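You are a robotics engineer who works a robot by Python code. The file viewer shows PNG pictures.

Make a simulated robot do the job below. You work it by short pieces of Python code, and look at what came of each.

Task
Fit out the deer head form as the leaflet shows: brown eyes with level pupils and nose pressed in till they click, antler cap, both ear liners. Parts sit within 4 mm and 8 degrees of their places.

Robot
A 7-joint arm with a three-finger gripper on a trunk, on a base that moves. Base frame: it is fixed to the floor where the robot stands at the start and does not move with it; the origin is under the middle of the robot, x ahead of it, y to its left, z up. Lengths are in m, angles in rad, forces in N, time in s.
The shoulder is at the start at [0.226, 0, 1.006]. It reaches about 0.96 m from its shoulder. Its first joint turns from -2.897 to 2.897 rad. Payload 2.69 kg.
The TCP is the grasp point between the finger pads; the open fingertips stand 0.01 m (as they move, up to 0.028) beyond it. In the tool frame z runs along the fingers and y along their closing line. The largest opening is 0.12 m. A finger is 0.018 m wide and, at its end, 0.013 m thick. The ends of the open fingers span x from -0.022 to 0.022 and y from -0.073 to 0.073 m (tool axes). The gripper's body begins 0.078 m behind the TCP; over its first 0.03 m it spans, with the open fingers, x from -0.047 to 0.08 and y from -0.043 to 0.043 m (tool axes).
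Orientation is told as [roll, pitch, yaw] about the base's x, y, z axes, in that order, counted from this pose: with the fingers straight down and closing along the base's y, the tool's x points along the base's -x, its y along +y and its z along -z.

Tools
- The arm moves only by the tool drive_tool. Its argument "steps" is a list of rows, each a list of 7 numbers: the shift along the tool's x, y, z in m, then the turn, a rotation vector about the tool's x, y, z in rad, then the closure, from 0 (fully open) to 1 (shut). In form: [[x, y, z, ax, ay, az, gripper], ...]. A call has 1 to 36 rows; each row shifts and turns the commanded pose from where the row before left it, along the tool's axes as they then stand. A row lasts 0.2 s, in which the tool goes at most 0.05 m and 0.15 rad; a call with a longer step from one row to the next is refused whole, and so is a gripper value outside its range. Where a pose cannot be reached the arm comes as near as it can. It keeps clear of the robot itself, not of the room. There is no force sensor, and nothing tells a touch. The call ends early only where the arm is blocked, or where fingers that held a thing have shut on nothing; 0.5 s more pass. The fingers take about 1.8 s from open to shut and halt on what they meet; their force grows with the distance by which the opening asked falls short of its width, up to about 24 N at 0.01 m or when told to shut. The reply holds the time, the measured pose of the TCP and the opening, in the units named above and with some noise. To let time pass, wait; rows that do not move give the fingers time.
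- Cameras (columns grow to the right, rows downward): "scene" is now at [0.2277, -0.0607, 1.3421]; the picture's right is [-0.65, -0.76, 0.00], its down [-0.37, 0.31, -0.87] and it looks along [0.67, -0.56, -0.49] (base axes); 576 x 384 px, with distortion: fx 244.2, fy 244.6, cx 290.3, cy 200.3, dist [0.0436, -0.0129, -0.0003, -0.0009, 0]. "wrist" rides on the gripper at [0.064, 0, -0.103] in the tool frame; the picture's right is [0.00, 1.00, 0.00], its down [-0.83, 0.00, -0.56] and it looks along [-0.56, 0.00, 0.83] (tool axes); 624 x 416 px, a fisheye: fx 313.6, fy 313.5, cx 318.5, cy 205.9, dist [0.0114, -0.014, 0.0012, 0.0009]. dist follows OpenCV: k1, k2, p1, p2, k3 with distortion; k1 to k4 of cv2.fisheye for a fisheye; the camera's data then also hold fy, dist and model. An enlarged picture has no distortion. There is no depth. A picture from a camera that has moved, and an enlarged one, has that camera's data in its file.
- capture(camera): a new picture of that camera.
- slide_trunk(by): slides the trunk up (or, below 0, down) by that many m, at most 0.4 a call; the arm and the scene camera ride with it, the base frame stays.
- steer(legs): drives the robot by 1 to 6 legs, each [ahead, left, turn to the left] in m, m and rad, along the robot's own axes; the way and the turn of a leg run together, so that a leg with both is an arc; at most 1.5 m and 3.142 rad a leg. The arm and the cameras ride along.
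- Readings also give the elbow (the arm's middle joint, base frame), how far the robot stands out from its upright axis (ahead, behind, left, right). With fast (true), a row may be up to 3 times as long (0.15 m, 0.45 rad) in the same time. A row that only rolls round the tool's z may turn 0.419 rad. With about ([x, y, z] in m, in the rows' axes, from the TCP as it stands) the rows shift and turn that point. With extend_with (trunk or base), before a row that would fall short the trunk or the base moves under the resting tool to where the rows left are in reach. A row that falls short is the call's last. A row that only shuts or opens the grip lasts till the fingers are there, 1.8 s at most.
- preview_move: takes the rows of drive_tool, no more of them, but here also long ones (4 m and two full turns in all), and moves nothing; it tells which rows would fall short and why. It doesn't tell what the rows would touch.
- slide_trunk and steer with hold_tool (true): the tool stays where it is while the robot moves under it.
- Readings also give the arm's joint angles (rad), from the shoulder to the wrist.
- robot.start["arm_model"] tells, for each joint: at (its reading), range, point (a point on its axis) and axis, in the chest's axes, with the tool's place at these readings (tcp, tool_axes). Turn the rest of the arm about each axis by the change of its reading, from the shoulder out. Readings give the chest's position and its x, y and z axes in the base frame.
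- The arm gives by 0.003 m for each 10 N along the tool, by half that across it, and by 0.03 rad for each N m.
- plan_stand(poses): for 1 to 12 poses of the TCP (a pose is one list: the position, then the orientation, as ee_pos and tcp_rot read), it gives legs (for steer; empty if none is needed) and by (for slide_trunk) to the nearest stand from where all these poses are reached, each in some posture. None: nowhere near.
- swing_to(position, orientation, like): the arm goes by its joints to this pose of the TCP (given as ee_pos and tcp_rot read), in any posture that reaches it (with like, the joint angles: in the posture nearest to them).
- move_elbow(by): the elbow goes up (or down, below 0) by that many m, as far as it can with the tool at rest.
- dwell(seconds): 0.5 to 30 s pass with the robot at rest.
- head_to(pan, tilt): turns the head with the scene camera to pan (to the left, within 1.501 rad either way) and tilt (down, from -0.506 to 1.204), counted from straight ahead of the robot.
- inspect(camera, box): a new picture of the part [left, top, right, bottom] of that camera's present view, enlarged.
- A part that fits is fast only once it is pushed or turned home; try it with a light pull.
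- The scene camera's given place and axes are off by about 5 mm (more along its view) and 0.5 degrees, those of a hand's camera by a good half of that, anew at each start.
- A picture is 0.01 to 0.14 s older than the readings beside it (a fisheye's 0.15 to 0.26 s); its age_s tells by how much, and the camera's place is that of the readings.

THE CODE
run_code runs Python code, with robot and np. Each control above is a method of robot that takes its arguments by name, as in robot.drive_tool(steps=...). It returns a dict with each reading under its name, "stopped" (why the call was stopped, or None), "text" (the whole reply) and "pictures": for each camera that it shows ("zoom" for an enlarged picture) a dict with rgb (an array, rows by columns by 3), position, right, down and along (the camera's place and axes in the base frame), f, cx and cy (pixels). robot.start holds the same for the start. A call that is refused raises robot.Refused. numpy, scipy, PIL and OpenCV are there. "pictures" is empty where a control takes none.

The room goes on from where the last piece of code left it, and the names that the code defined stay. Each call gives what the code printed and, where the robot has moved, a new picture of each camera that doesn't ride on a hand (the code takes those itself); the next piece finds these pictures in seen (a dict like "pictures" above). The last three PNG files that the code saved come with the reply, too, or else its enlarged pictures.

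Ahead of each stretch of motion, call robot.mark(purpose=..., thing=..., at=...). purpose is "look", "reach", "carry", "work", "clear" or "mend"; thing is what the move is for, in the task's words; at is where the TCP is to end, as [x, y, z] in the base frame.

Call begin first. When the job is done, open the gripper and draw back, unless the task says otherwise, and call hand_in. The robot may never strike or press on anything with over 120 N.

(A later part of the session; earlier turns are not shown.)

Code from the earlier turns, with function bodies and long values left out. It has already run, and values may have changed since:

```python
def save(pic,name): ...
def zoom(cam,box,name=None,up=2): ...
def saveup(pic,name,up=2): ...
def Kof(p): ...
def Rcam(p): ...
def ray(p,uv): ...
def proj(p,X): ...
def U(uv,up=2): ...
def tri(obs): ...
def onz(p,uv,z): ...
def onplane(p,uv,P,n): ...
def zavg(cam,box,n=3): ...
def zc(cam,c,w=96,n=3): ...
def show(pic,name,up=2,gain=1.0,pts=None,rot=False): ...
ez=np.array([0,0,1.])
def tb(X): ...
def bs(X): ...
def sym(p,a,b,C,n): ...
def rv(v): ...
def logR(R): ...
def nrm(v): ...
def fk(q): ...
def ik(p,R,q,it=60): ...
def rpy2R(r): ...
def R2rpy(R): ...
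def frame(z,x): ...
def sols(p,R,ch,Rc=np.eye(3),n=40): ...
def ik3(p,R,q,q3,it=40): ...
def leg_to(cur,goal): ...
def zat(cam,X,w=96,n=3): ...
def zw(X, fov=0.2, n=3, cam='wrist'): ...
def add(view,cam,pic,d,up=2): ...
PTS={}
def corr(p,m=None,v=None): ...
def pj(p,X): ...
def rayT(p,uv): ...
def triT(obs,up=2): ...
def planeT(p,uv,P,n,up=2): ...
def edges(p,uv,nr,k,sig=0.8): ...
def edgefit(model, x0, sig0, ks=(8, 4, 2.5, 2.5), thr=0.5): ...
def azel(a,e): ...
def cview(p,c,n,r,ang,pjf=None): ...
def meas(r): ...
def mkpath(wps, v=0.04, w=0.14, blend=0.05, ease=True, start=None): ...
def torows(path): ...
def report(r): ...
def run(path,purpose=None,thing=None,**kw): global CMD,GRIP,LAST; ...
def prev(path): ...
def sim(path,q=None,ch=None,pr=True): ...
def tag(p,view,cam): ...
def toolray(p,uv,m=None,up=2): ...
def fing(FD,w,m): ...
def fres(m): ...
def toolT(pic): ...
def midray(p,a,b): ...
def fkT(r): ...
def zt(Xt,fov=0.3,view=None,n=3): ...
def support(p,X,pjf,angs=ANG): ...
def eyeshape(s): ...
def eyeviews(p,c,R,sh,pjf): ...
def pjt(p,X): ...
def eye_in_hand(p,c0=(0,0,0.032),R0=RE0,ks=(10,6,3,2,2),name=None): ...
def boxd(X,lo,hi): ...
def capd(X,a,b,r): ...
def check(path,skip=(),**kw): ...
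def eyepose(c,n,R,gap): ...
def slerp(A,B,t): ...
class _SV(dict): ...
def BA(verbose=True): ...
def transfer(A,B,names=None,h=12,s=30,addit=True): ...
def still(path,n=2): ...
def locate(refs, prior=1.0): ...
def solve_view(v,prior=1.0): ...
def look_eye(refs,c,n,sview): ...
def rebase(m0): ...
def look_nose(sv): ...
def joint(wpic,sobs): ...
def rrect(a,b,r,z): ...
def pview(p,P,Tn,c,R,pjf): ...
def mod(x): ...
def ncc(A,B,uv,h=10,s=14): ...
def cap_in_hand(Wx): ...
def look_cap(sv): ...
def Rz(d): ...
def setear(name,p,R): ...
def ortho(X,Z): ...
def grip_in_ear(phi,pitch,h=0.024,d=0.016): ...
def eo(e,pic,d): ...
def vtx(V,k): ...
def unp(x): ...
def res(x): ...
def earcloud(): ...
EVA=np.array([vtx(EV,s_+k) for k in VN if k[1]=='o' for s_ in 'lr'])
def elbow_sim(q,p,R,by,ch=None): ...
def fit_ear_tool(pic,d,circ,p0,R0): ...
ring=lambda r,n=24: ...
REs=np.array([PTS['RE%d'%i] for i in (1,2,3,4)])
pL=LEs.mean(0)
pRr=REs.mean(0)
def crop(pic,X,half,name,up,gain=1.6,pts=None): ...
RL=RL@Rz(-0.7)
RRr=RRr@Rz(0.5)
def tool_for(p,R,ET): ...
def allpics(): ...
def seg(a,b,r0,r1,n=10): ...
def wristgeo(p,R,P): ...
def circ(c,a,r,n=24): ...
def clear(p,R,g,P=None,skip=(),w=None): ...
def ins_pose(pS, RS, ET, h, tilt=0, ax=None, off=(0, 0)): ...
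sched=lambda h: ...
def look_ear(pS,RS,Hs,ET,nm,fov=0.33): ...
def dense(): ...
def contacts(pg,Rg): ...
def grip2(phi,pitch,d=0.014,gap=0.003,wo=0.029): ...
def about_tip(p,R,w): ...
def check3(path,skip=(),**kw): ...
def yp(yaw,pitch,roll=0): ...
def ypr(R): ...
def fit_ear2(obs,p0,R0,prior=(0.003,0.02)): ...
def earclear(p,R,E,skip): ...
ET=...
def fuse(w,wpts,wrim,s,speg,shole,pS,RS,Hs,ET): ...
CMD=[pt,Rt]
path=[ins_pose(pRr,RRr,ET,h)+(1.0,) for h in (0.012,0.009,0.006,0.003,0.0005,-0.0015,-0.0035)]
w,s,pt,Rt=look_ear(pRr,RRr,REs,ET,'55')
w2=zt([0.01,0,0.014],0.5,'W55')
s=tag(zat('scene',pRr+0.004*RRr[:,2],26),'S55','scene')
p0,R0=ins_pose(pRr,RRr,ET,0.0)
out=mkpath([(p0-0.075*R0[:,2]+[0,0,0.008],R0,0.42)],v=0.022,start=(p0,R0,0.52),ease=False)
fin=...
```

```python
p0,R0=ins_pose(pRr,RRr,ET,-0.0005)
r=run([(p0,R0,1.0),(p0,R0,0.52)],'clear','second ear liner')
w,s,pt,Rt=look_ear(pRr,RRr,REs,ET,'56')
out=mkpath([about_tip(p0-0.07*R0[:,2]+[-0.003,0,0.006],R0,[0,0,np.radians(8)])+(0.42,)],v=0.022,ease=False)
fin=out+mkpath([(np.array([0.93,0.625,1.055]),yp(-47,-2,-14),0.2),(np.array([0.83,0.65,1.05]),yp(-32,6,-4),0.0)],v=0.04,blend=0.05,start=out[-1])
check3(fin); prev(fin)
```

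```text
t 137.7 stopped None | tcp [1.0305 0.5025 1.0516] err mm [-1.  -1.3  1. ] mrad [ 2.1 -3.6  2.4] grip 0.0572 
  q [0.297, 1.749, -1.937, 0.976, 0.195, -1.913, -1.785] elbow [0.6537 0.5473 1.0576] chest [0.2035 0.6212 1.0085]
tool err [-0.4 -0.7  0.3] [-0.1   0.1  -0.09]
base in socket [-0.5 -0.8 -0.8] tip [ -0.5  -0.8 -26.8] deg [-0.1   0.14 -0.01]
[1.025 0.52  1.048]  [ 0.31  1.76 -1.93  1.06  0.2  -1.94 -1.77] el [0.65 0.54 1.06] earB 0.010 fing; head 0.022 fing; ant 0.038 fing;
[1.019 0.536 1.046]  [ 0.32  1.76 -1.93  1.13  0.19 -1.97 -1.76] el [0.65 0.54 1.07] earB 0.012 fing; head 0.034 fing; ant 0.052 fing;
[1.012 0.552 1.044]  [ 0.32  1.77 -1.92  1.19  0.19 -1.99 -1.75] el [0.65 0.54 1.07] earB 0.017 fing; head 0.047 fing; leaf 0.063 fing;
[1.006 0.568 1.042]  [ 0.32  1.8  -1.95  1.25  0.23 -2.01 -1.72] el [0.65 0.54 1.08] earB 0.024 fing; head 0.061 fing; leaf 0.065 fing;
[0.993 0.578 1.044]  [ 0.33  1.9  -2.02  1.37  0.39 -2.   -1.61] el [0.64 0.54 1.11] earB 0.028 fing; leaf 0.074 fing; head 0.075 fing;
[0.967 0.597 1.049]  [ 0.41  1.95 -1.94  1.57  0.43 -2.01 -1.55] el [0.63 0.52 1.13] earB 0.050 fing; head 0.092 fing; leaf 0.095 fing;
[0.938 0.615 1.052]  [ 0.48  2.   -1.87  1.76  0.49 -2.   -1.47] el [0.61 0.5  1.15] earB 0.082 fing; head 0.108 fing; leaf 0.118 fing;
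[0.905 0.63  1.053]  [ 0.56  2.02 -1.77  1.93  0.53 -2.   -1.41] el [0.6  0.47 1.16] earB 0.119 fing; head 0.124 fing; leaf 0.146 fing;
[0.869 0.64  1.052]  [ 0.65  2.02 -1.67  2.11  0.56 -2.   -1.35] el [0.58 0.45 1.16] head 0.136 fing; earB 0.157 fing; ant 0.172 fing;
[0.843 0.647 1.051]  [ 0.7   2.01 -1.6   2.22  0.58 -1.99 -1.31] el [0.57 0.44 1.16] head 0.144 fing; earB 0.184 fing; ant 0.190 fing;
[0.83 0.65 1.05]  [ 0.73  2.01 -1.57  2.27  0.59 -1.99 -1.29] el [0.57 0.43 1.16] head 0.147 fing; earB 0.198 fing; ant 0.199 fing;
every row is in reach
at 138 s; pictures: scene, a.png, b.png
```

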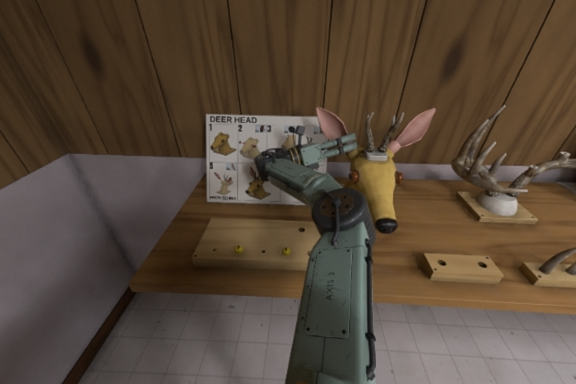

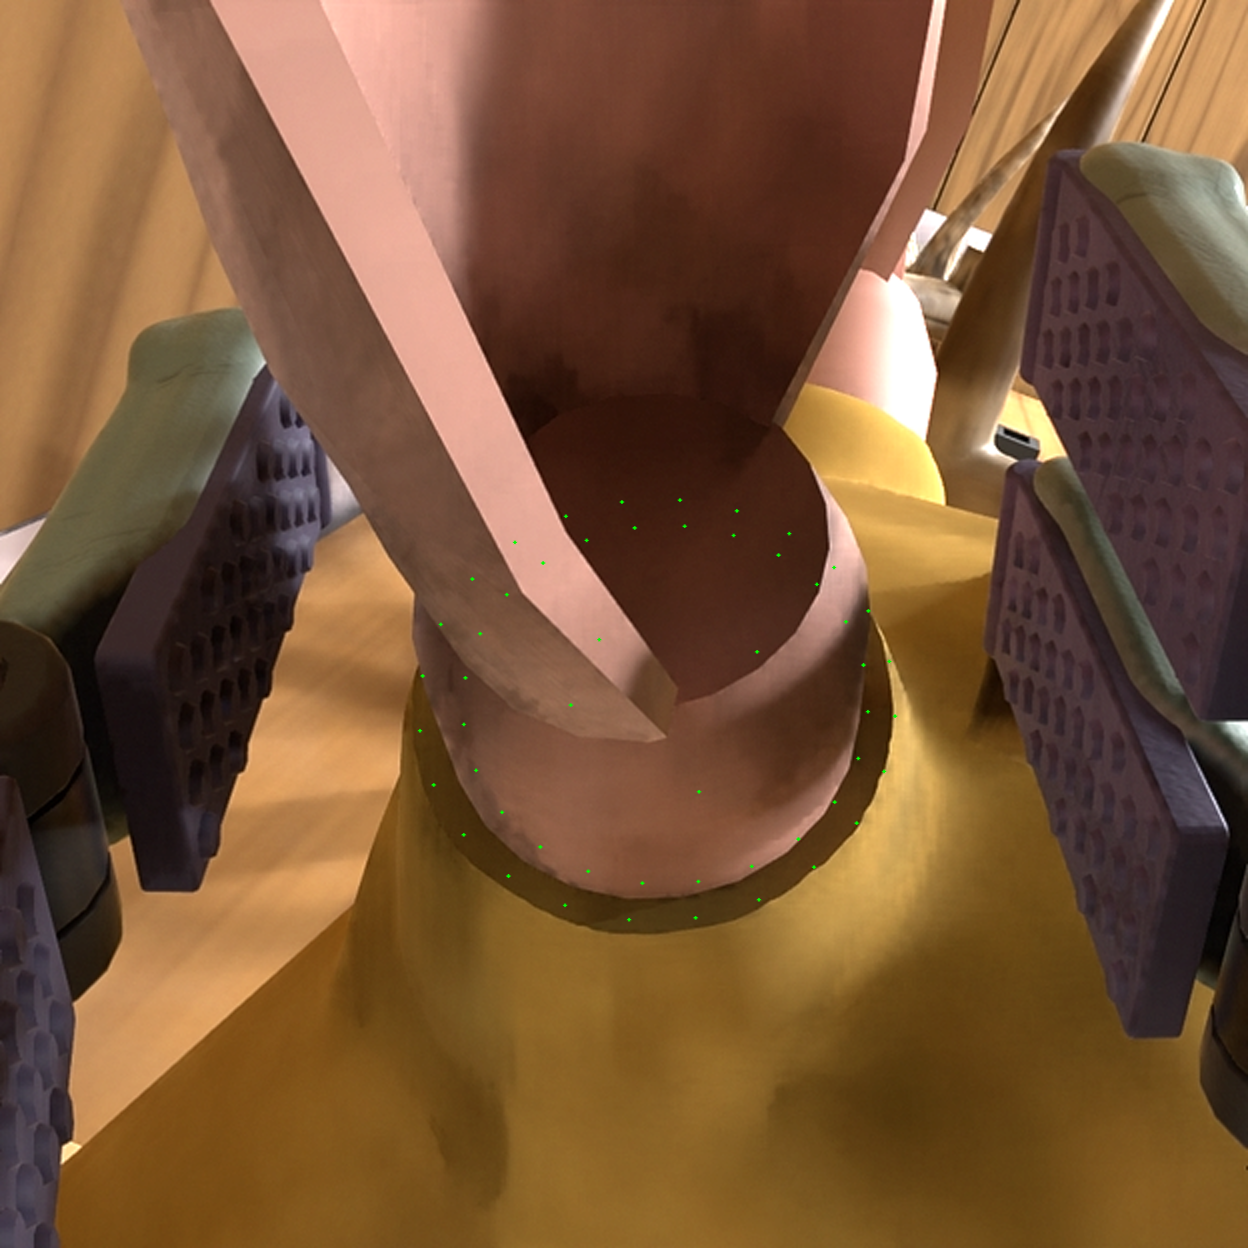

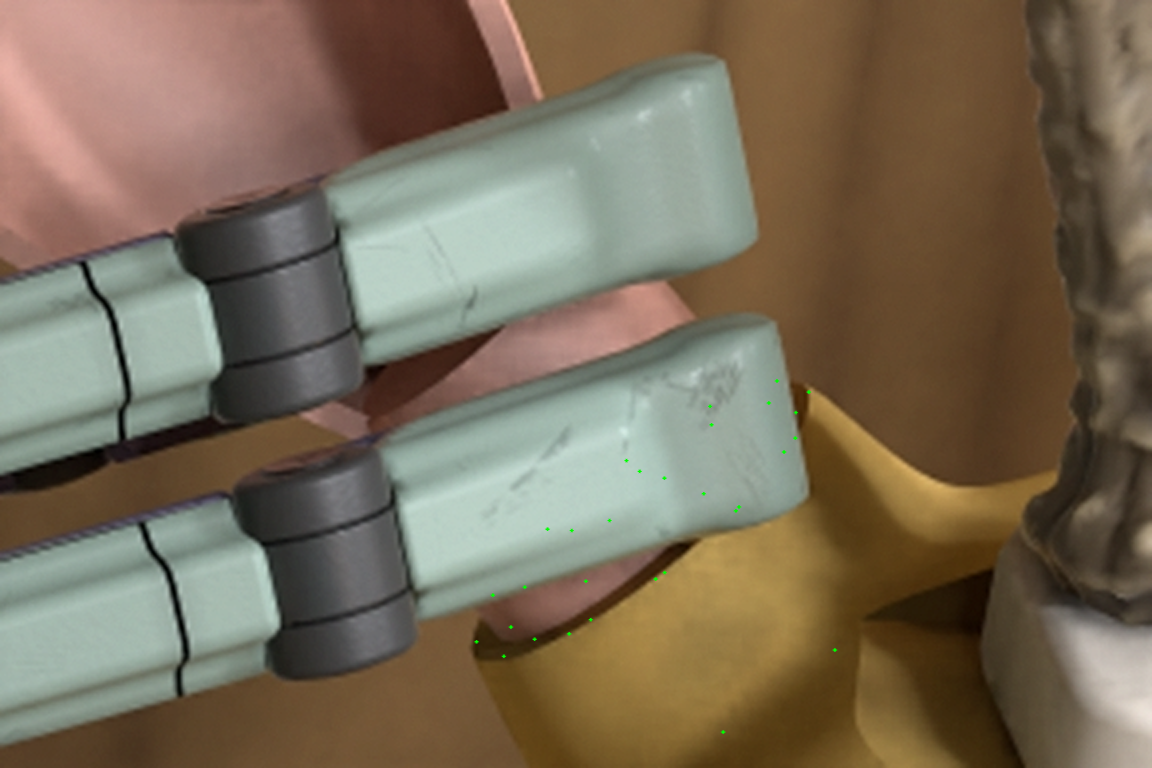

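```python
out=mkpath([about_tip(p0-0.07*R0[:,2]+[-0.003,0,0.006],R0,[0,0,np.radians(12)])+(0.42,)],v=0.022,ease=False)
fin=out+mkpath([(np.array([0.93,0.615,1.055]),yp(-40,-1,-14),0.2),(np.array([0.83,0.63,1.055]),yp(-22,8,-4),0.0)],v=0.04,blend=0.05,start=out[-1])
check3(fin); prev(fin)
cs=[min(v[0] for v in clear(p,R,g,P).values()) for (p,R,g),(q,ok,P) in zip(fin,sim(fin,pr=False))]; assert min(cs)>0.008
r=run(still(fin),'clear','second ear liner')
F={}
F['s']=tag(zat('scene',np.array([0.97,0.415,1.04]),190),'S57','scene'); show(F['s'],'a.png',gain=1.7)
F['w']=tag(zw(np.array([0.96,0.44,1.03]),0.6),'W57','wrist'); show(F['w'],'b.png',gain=1.6)
F['f']=tag(robot.capture(camera='wrist')['pictures']['wrist'],'W57','wrist'); show(F['f'],'c.png',gain=1.5)
```

```text
[1.025 0.52  1.048]  [ 0.32  1.76 -1.93  1.08  0.19 -1.94 -1.77] el [0.65 0.54 1.06] earB 0.010 fing; head 0.022 fing; ant 0.037 fing;
[1.018 0.536 1.046]  [ 0.35  1.77 -1.92  1.18  0.19 -1.96 -1.75] el [0.65 0.53 1.07] earB 0.012 fing; head 0.033 fing; ant 0.050 fing;
[1.011 0.552 1.044]  [ 0.36  1.78 -1.92  1.26  0.19 -1.97 -1.73] el [0.65 0.52 1.07] earB 0.018 fing; head 0.045 fing; leaf 0.063 fing;
[1.005 0.568 1.042]  [ 0.38  1.79 -1.91  1.34  0.18 -1.98 -1.72] el [0.64 0.52 1.08] earB 0.025 fing; head 0.058 fing; leaf 0.065 fing;
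[0.994 0.574 1.044]  [ 0.42  1.81 -1.88  1.44  0.2  -1.99 -1.7 ] el [0.64 0.51 1.08] earB 0.028 fing; head 0.068 fing; leaf 0.073 fing;
[0.973 0.588 1.047]  [ 0.5   1.84 -1.81  1.62  0.23 -1.98 -1.67] el [0.63 0.48 1.1 ] earB 0.043 fing; head 0.080 fing; leaf 0.091 fing;
[0.951 0.601 1.051]  [ 0.57  1.85 -1.74  1.78  0.26 -1.97 -1.65] el [0.61 0.46 1.1 ] earB 0.067 fing; head 0.091 fing; leaf 0.109 fing;
[0.925 0.611 1.053]  [ 0.65  1.86 -1.66  1.94  0.3  -1.94 -1.62] el [0.6  0.44 1.11] earB 0.095 fing; head 0.101 fing; ant 0.122 fing;
[0.897 0.619 1.055]  [ 0.74  1.85 -1.58  2.09  0.34 -1.92 -1.6 ] el [0.58 0.41 1.11] head 0.111 fing; earB 0.126 fing; ant 0.137 fing;
[0.864 0.625 1.055]  [ 0.83  1.83 -1.49  2.23  0.38 -1.88 -1.57] el [0.56 0.39 1.1 ] head 0.119 fing; ant 0.154 fing; earB 0.159 fing;
[0.841 0.628 1.055]  [ 0.89  1.8  -1.43  2.33  0.41 -1.86 -1.56] el [0.55 0.37 1.1 ] head 0.125 fing; ant 0.167 fing; earB 0.183 fing;
[0.83  0.63  1.055]  [ 0.92  1.79 -1.4   2.38  0.43 -1.84 -1.56] el [0.54 0.36 1.09] head 0.127 fing; ant 0.175 fing; earB 0.193 fing;
every row is in reach
t 140.6 stopped None | tcp [0.8308 0.6292 1.0537] err mm [ 0.8 -0.8 -1.3] mrad [-5.6 -6.8 -6.4] grip 0.1197 
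  q [0.92, 1.805, -1.412, 2.377, 0.429, -1.841, -1.543] elbow [0.5422 0.3649 1.0958] chest [0.2035 0.6216 1.0087]
at 141 s; pictures: scene, a.png, b.png, c.png
```

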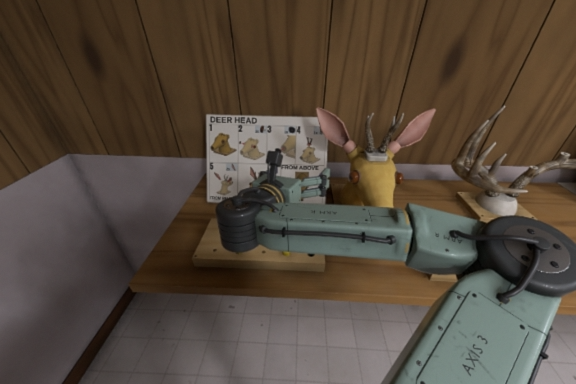

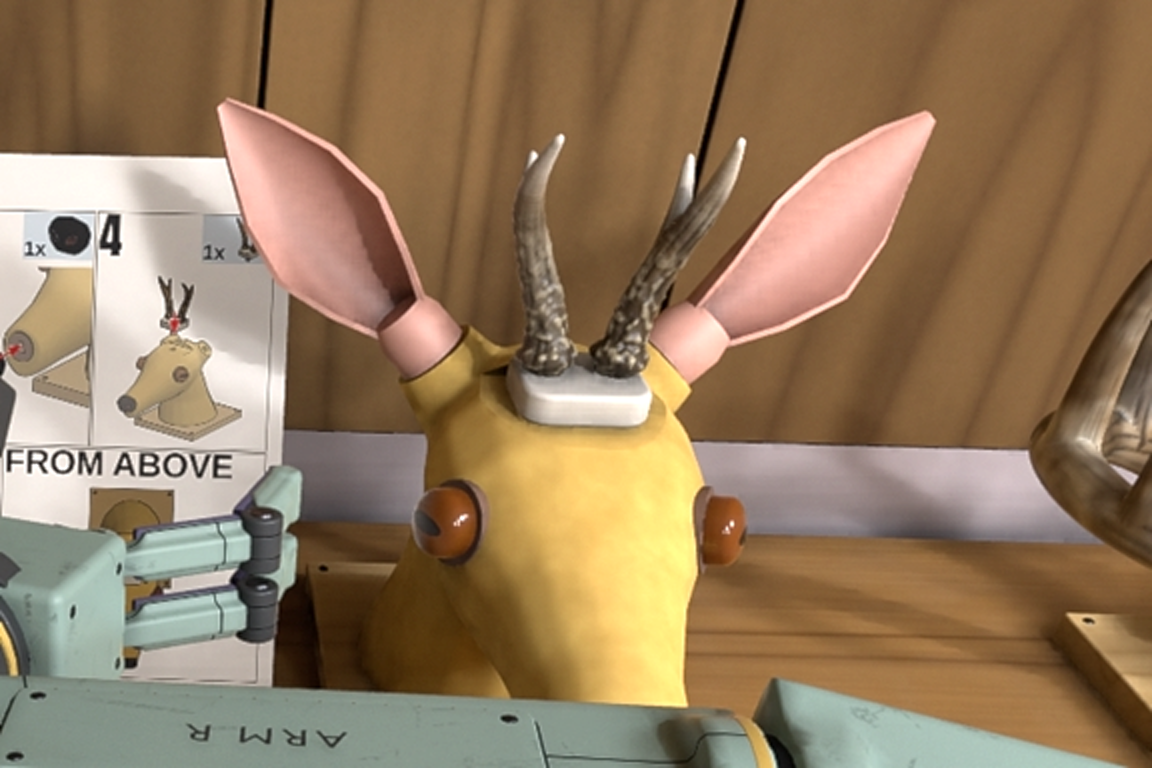

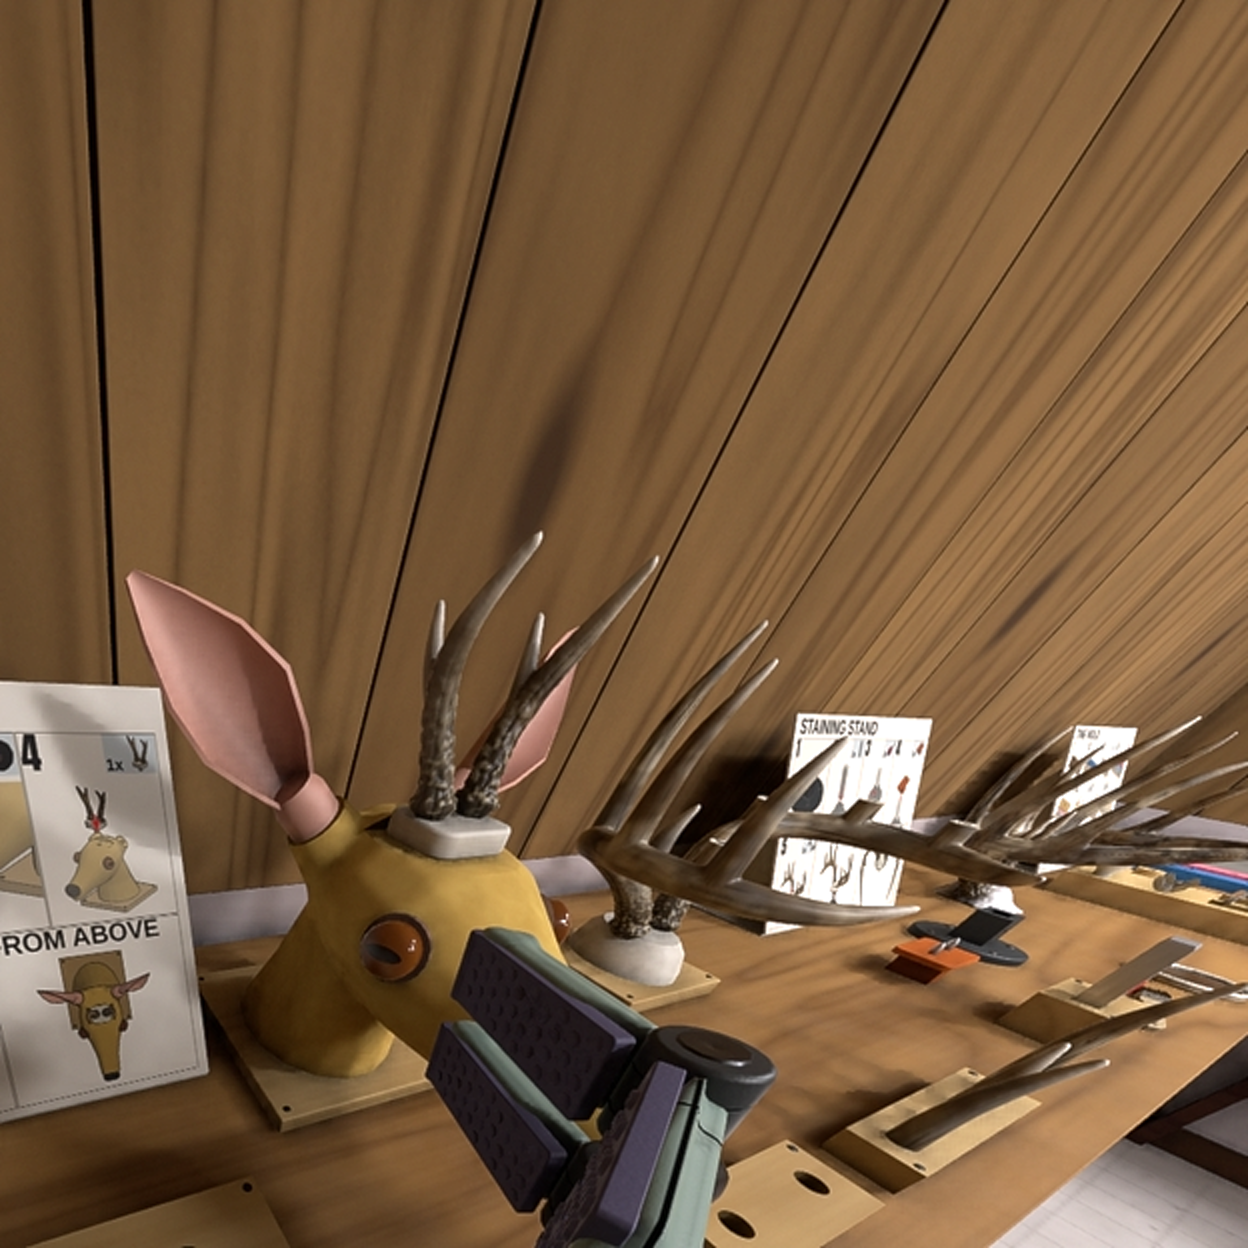

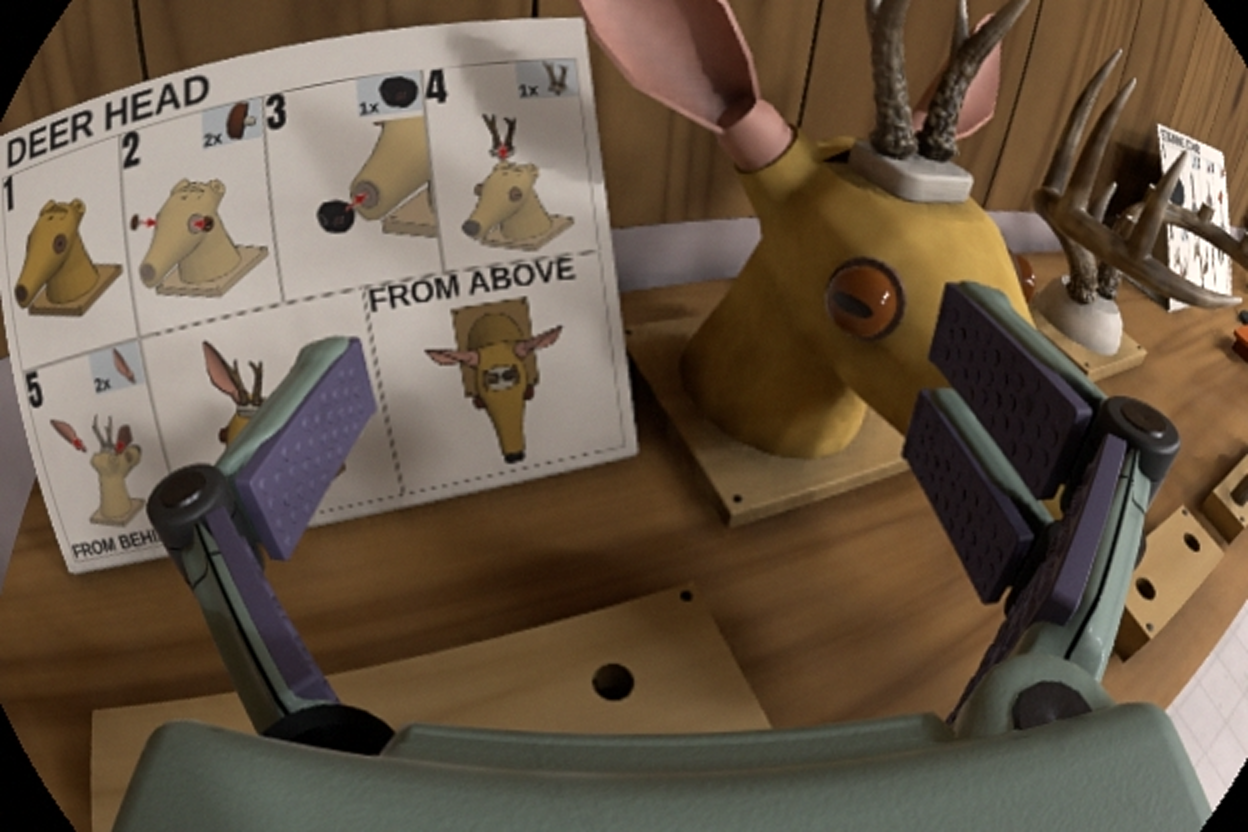

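```python
Xe=np.array([0.922,0.487,0.994])
F['we']=tag(zw(Xe,0.11),'W57','wrist'); show(F['we'],'a.png',gain=2.2)
F['se']=tag(zat('scene',Xe,30),'S57','scene'); show(F['se'],'b.png',gain=2.2)
F['ears']=tag(zat('scene',np.array([1.04,0.415,1.085]),136),'S57','scene'); show(F['ears'],'c.png',gain=1.7,pts=pj(F['ears'],np.r_[EVA@RL.T+pL,EVA@RRr.T+pRr]))
print(PTS['eL'],PTS['eR'])
```

```text
[0.9277 0.3582 0.9945] [0.9275 0.473  0.9947]
at 141 s; pictures: a.png, b.png, c.png
```

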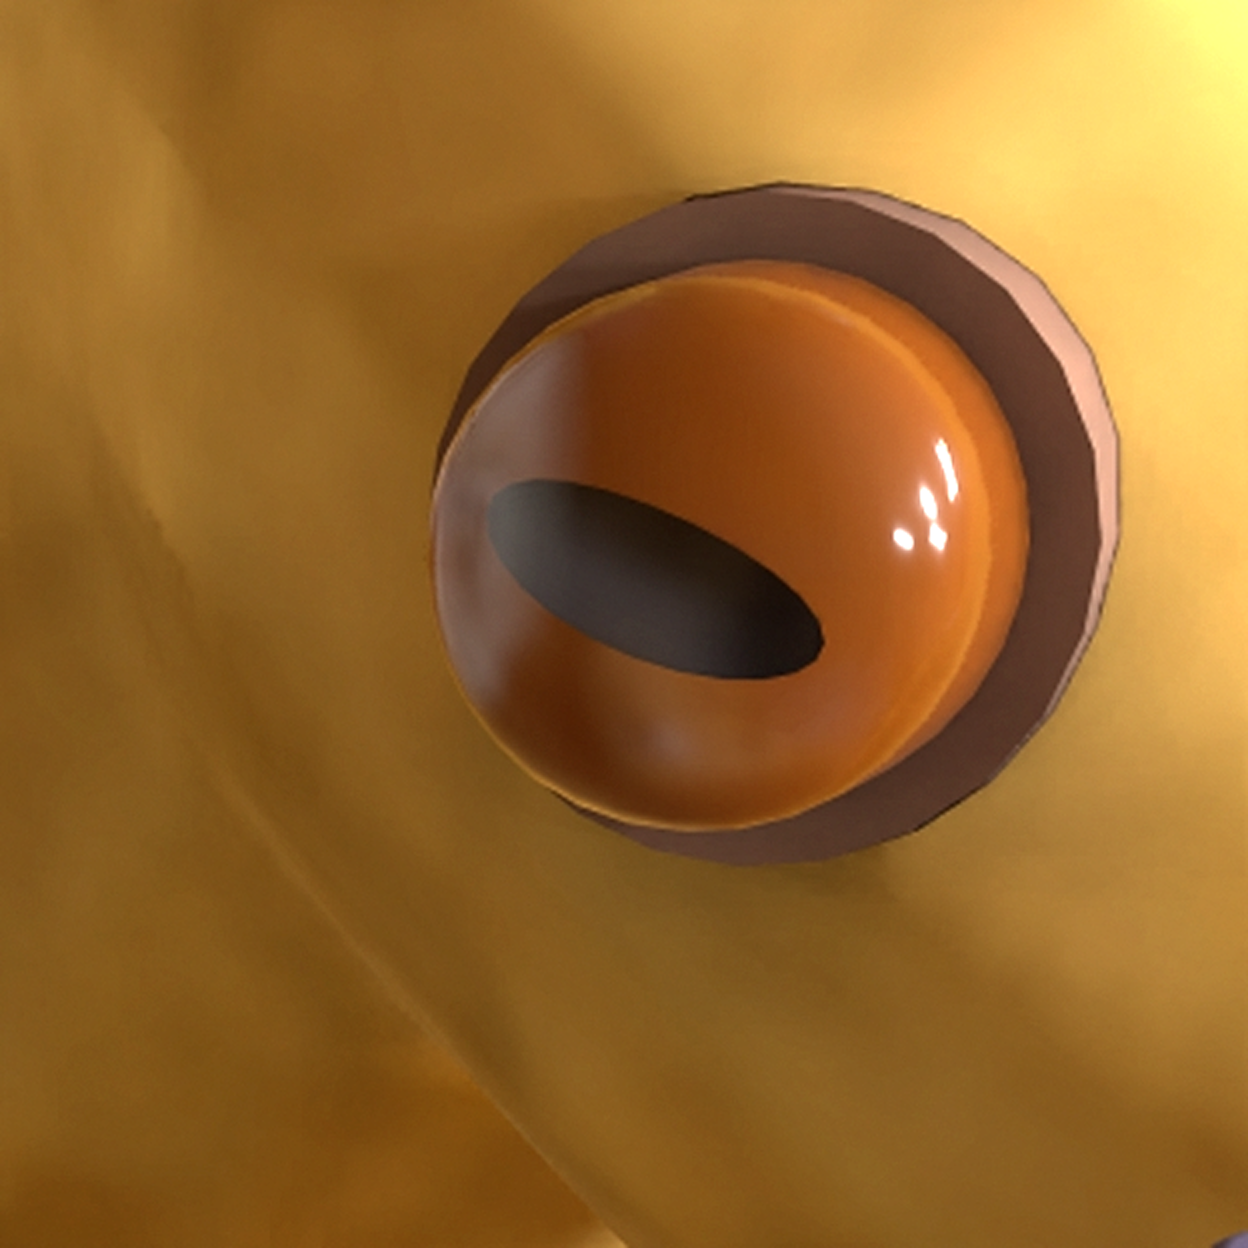

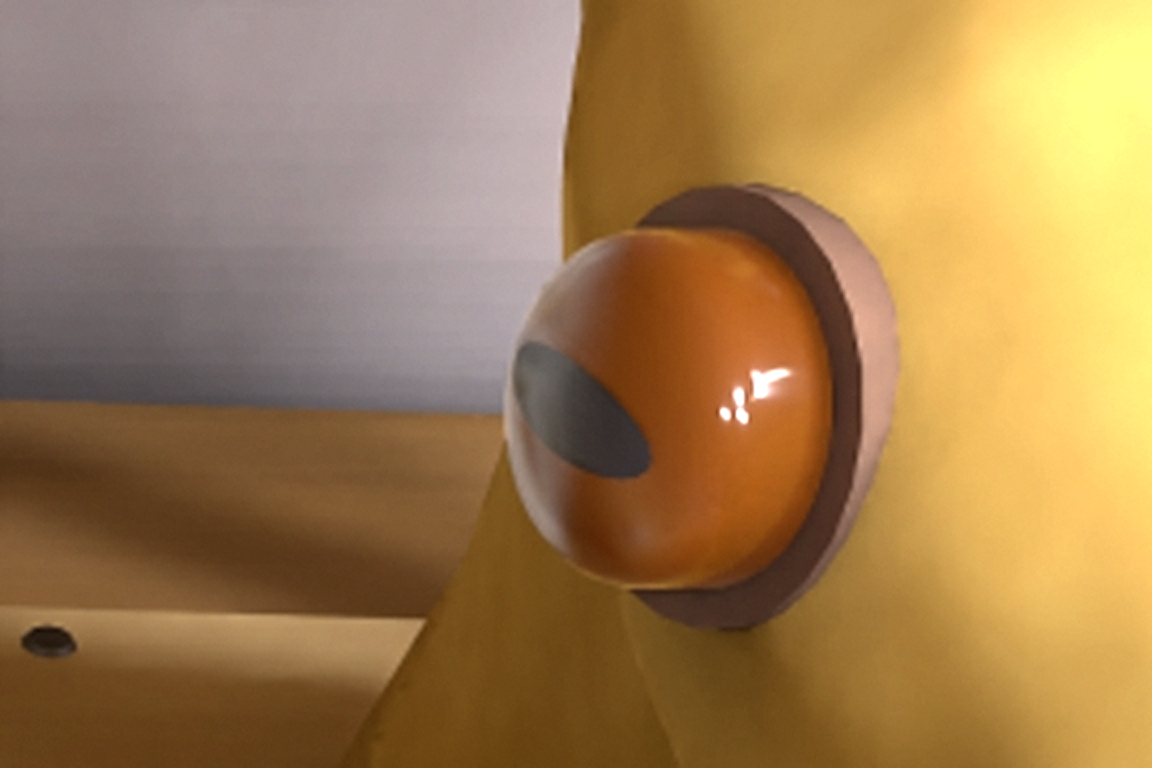

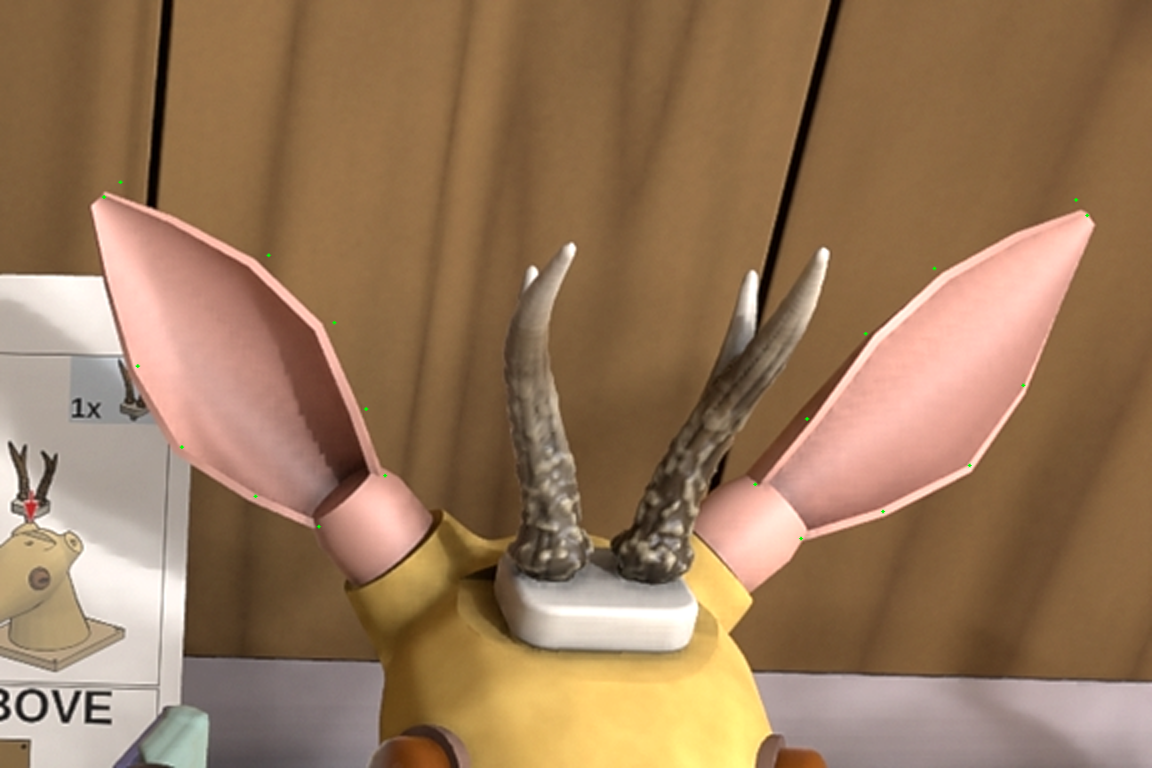

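```python
a,e1=triT([(F['we'],(493,499)),(F['se'],(520,348))]); b,e2=triT([(F['we'],(819,654)),(F['se'],(648,466))])
d=a-b; print(a,b,'length',np.linalg.norm(d),'slope deg',np.degrees(np.arcsin(d[2]/np.linalg.norm(d))))
n=nrm((a+b)/2-PTS['eR']); print('axis',n)
for pic,u,v in [(F['we'],(493,499),(819,654))]:
    nn=nrm(np.cross(d,ez)); dd=planeT(pic,u,a,nn)-planeT(pic,v,a,nn); print('wrist only',np.degrees(np.arcsin(dd[2]/np.linalg.norm(dd))))
for nm,pS,RS,uv in [('low v',pL,RL,(1089,217)),('high v',pRr,RRr,(98,199))]:
    T=RS.T@(planeT(F['ears'],uv,pS+0.0142*RS[:,0],RS[:,0])-pS); print(nm,(T*1e3).round(1),'tilt deg',np.degrees(T[1]/T[2]).round(1))
```

```text
[0.9333 0.4897 0.9971] [0.914  0.4812 0.9967] length 0.021092511136277803 slope deg 1.1721841316683412
axis [-0.2927  0.9421  0.1638]
wrist only 0.5559270137641321
low v [ 14.2  -4.9 159.7] tilt deg -1.7
high v [ 14.2   5.6 160.2] tilt deg 2.0
at 141 s; pictures: none, as the robot has not moved
```

Request:
hand_in()

```text
Handed in.
```

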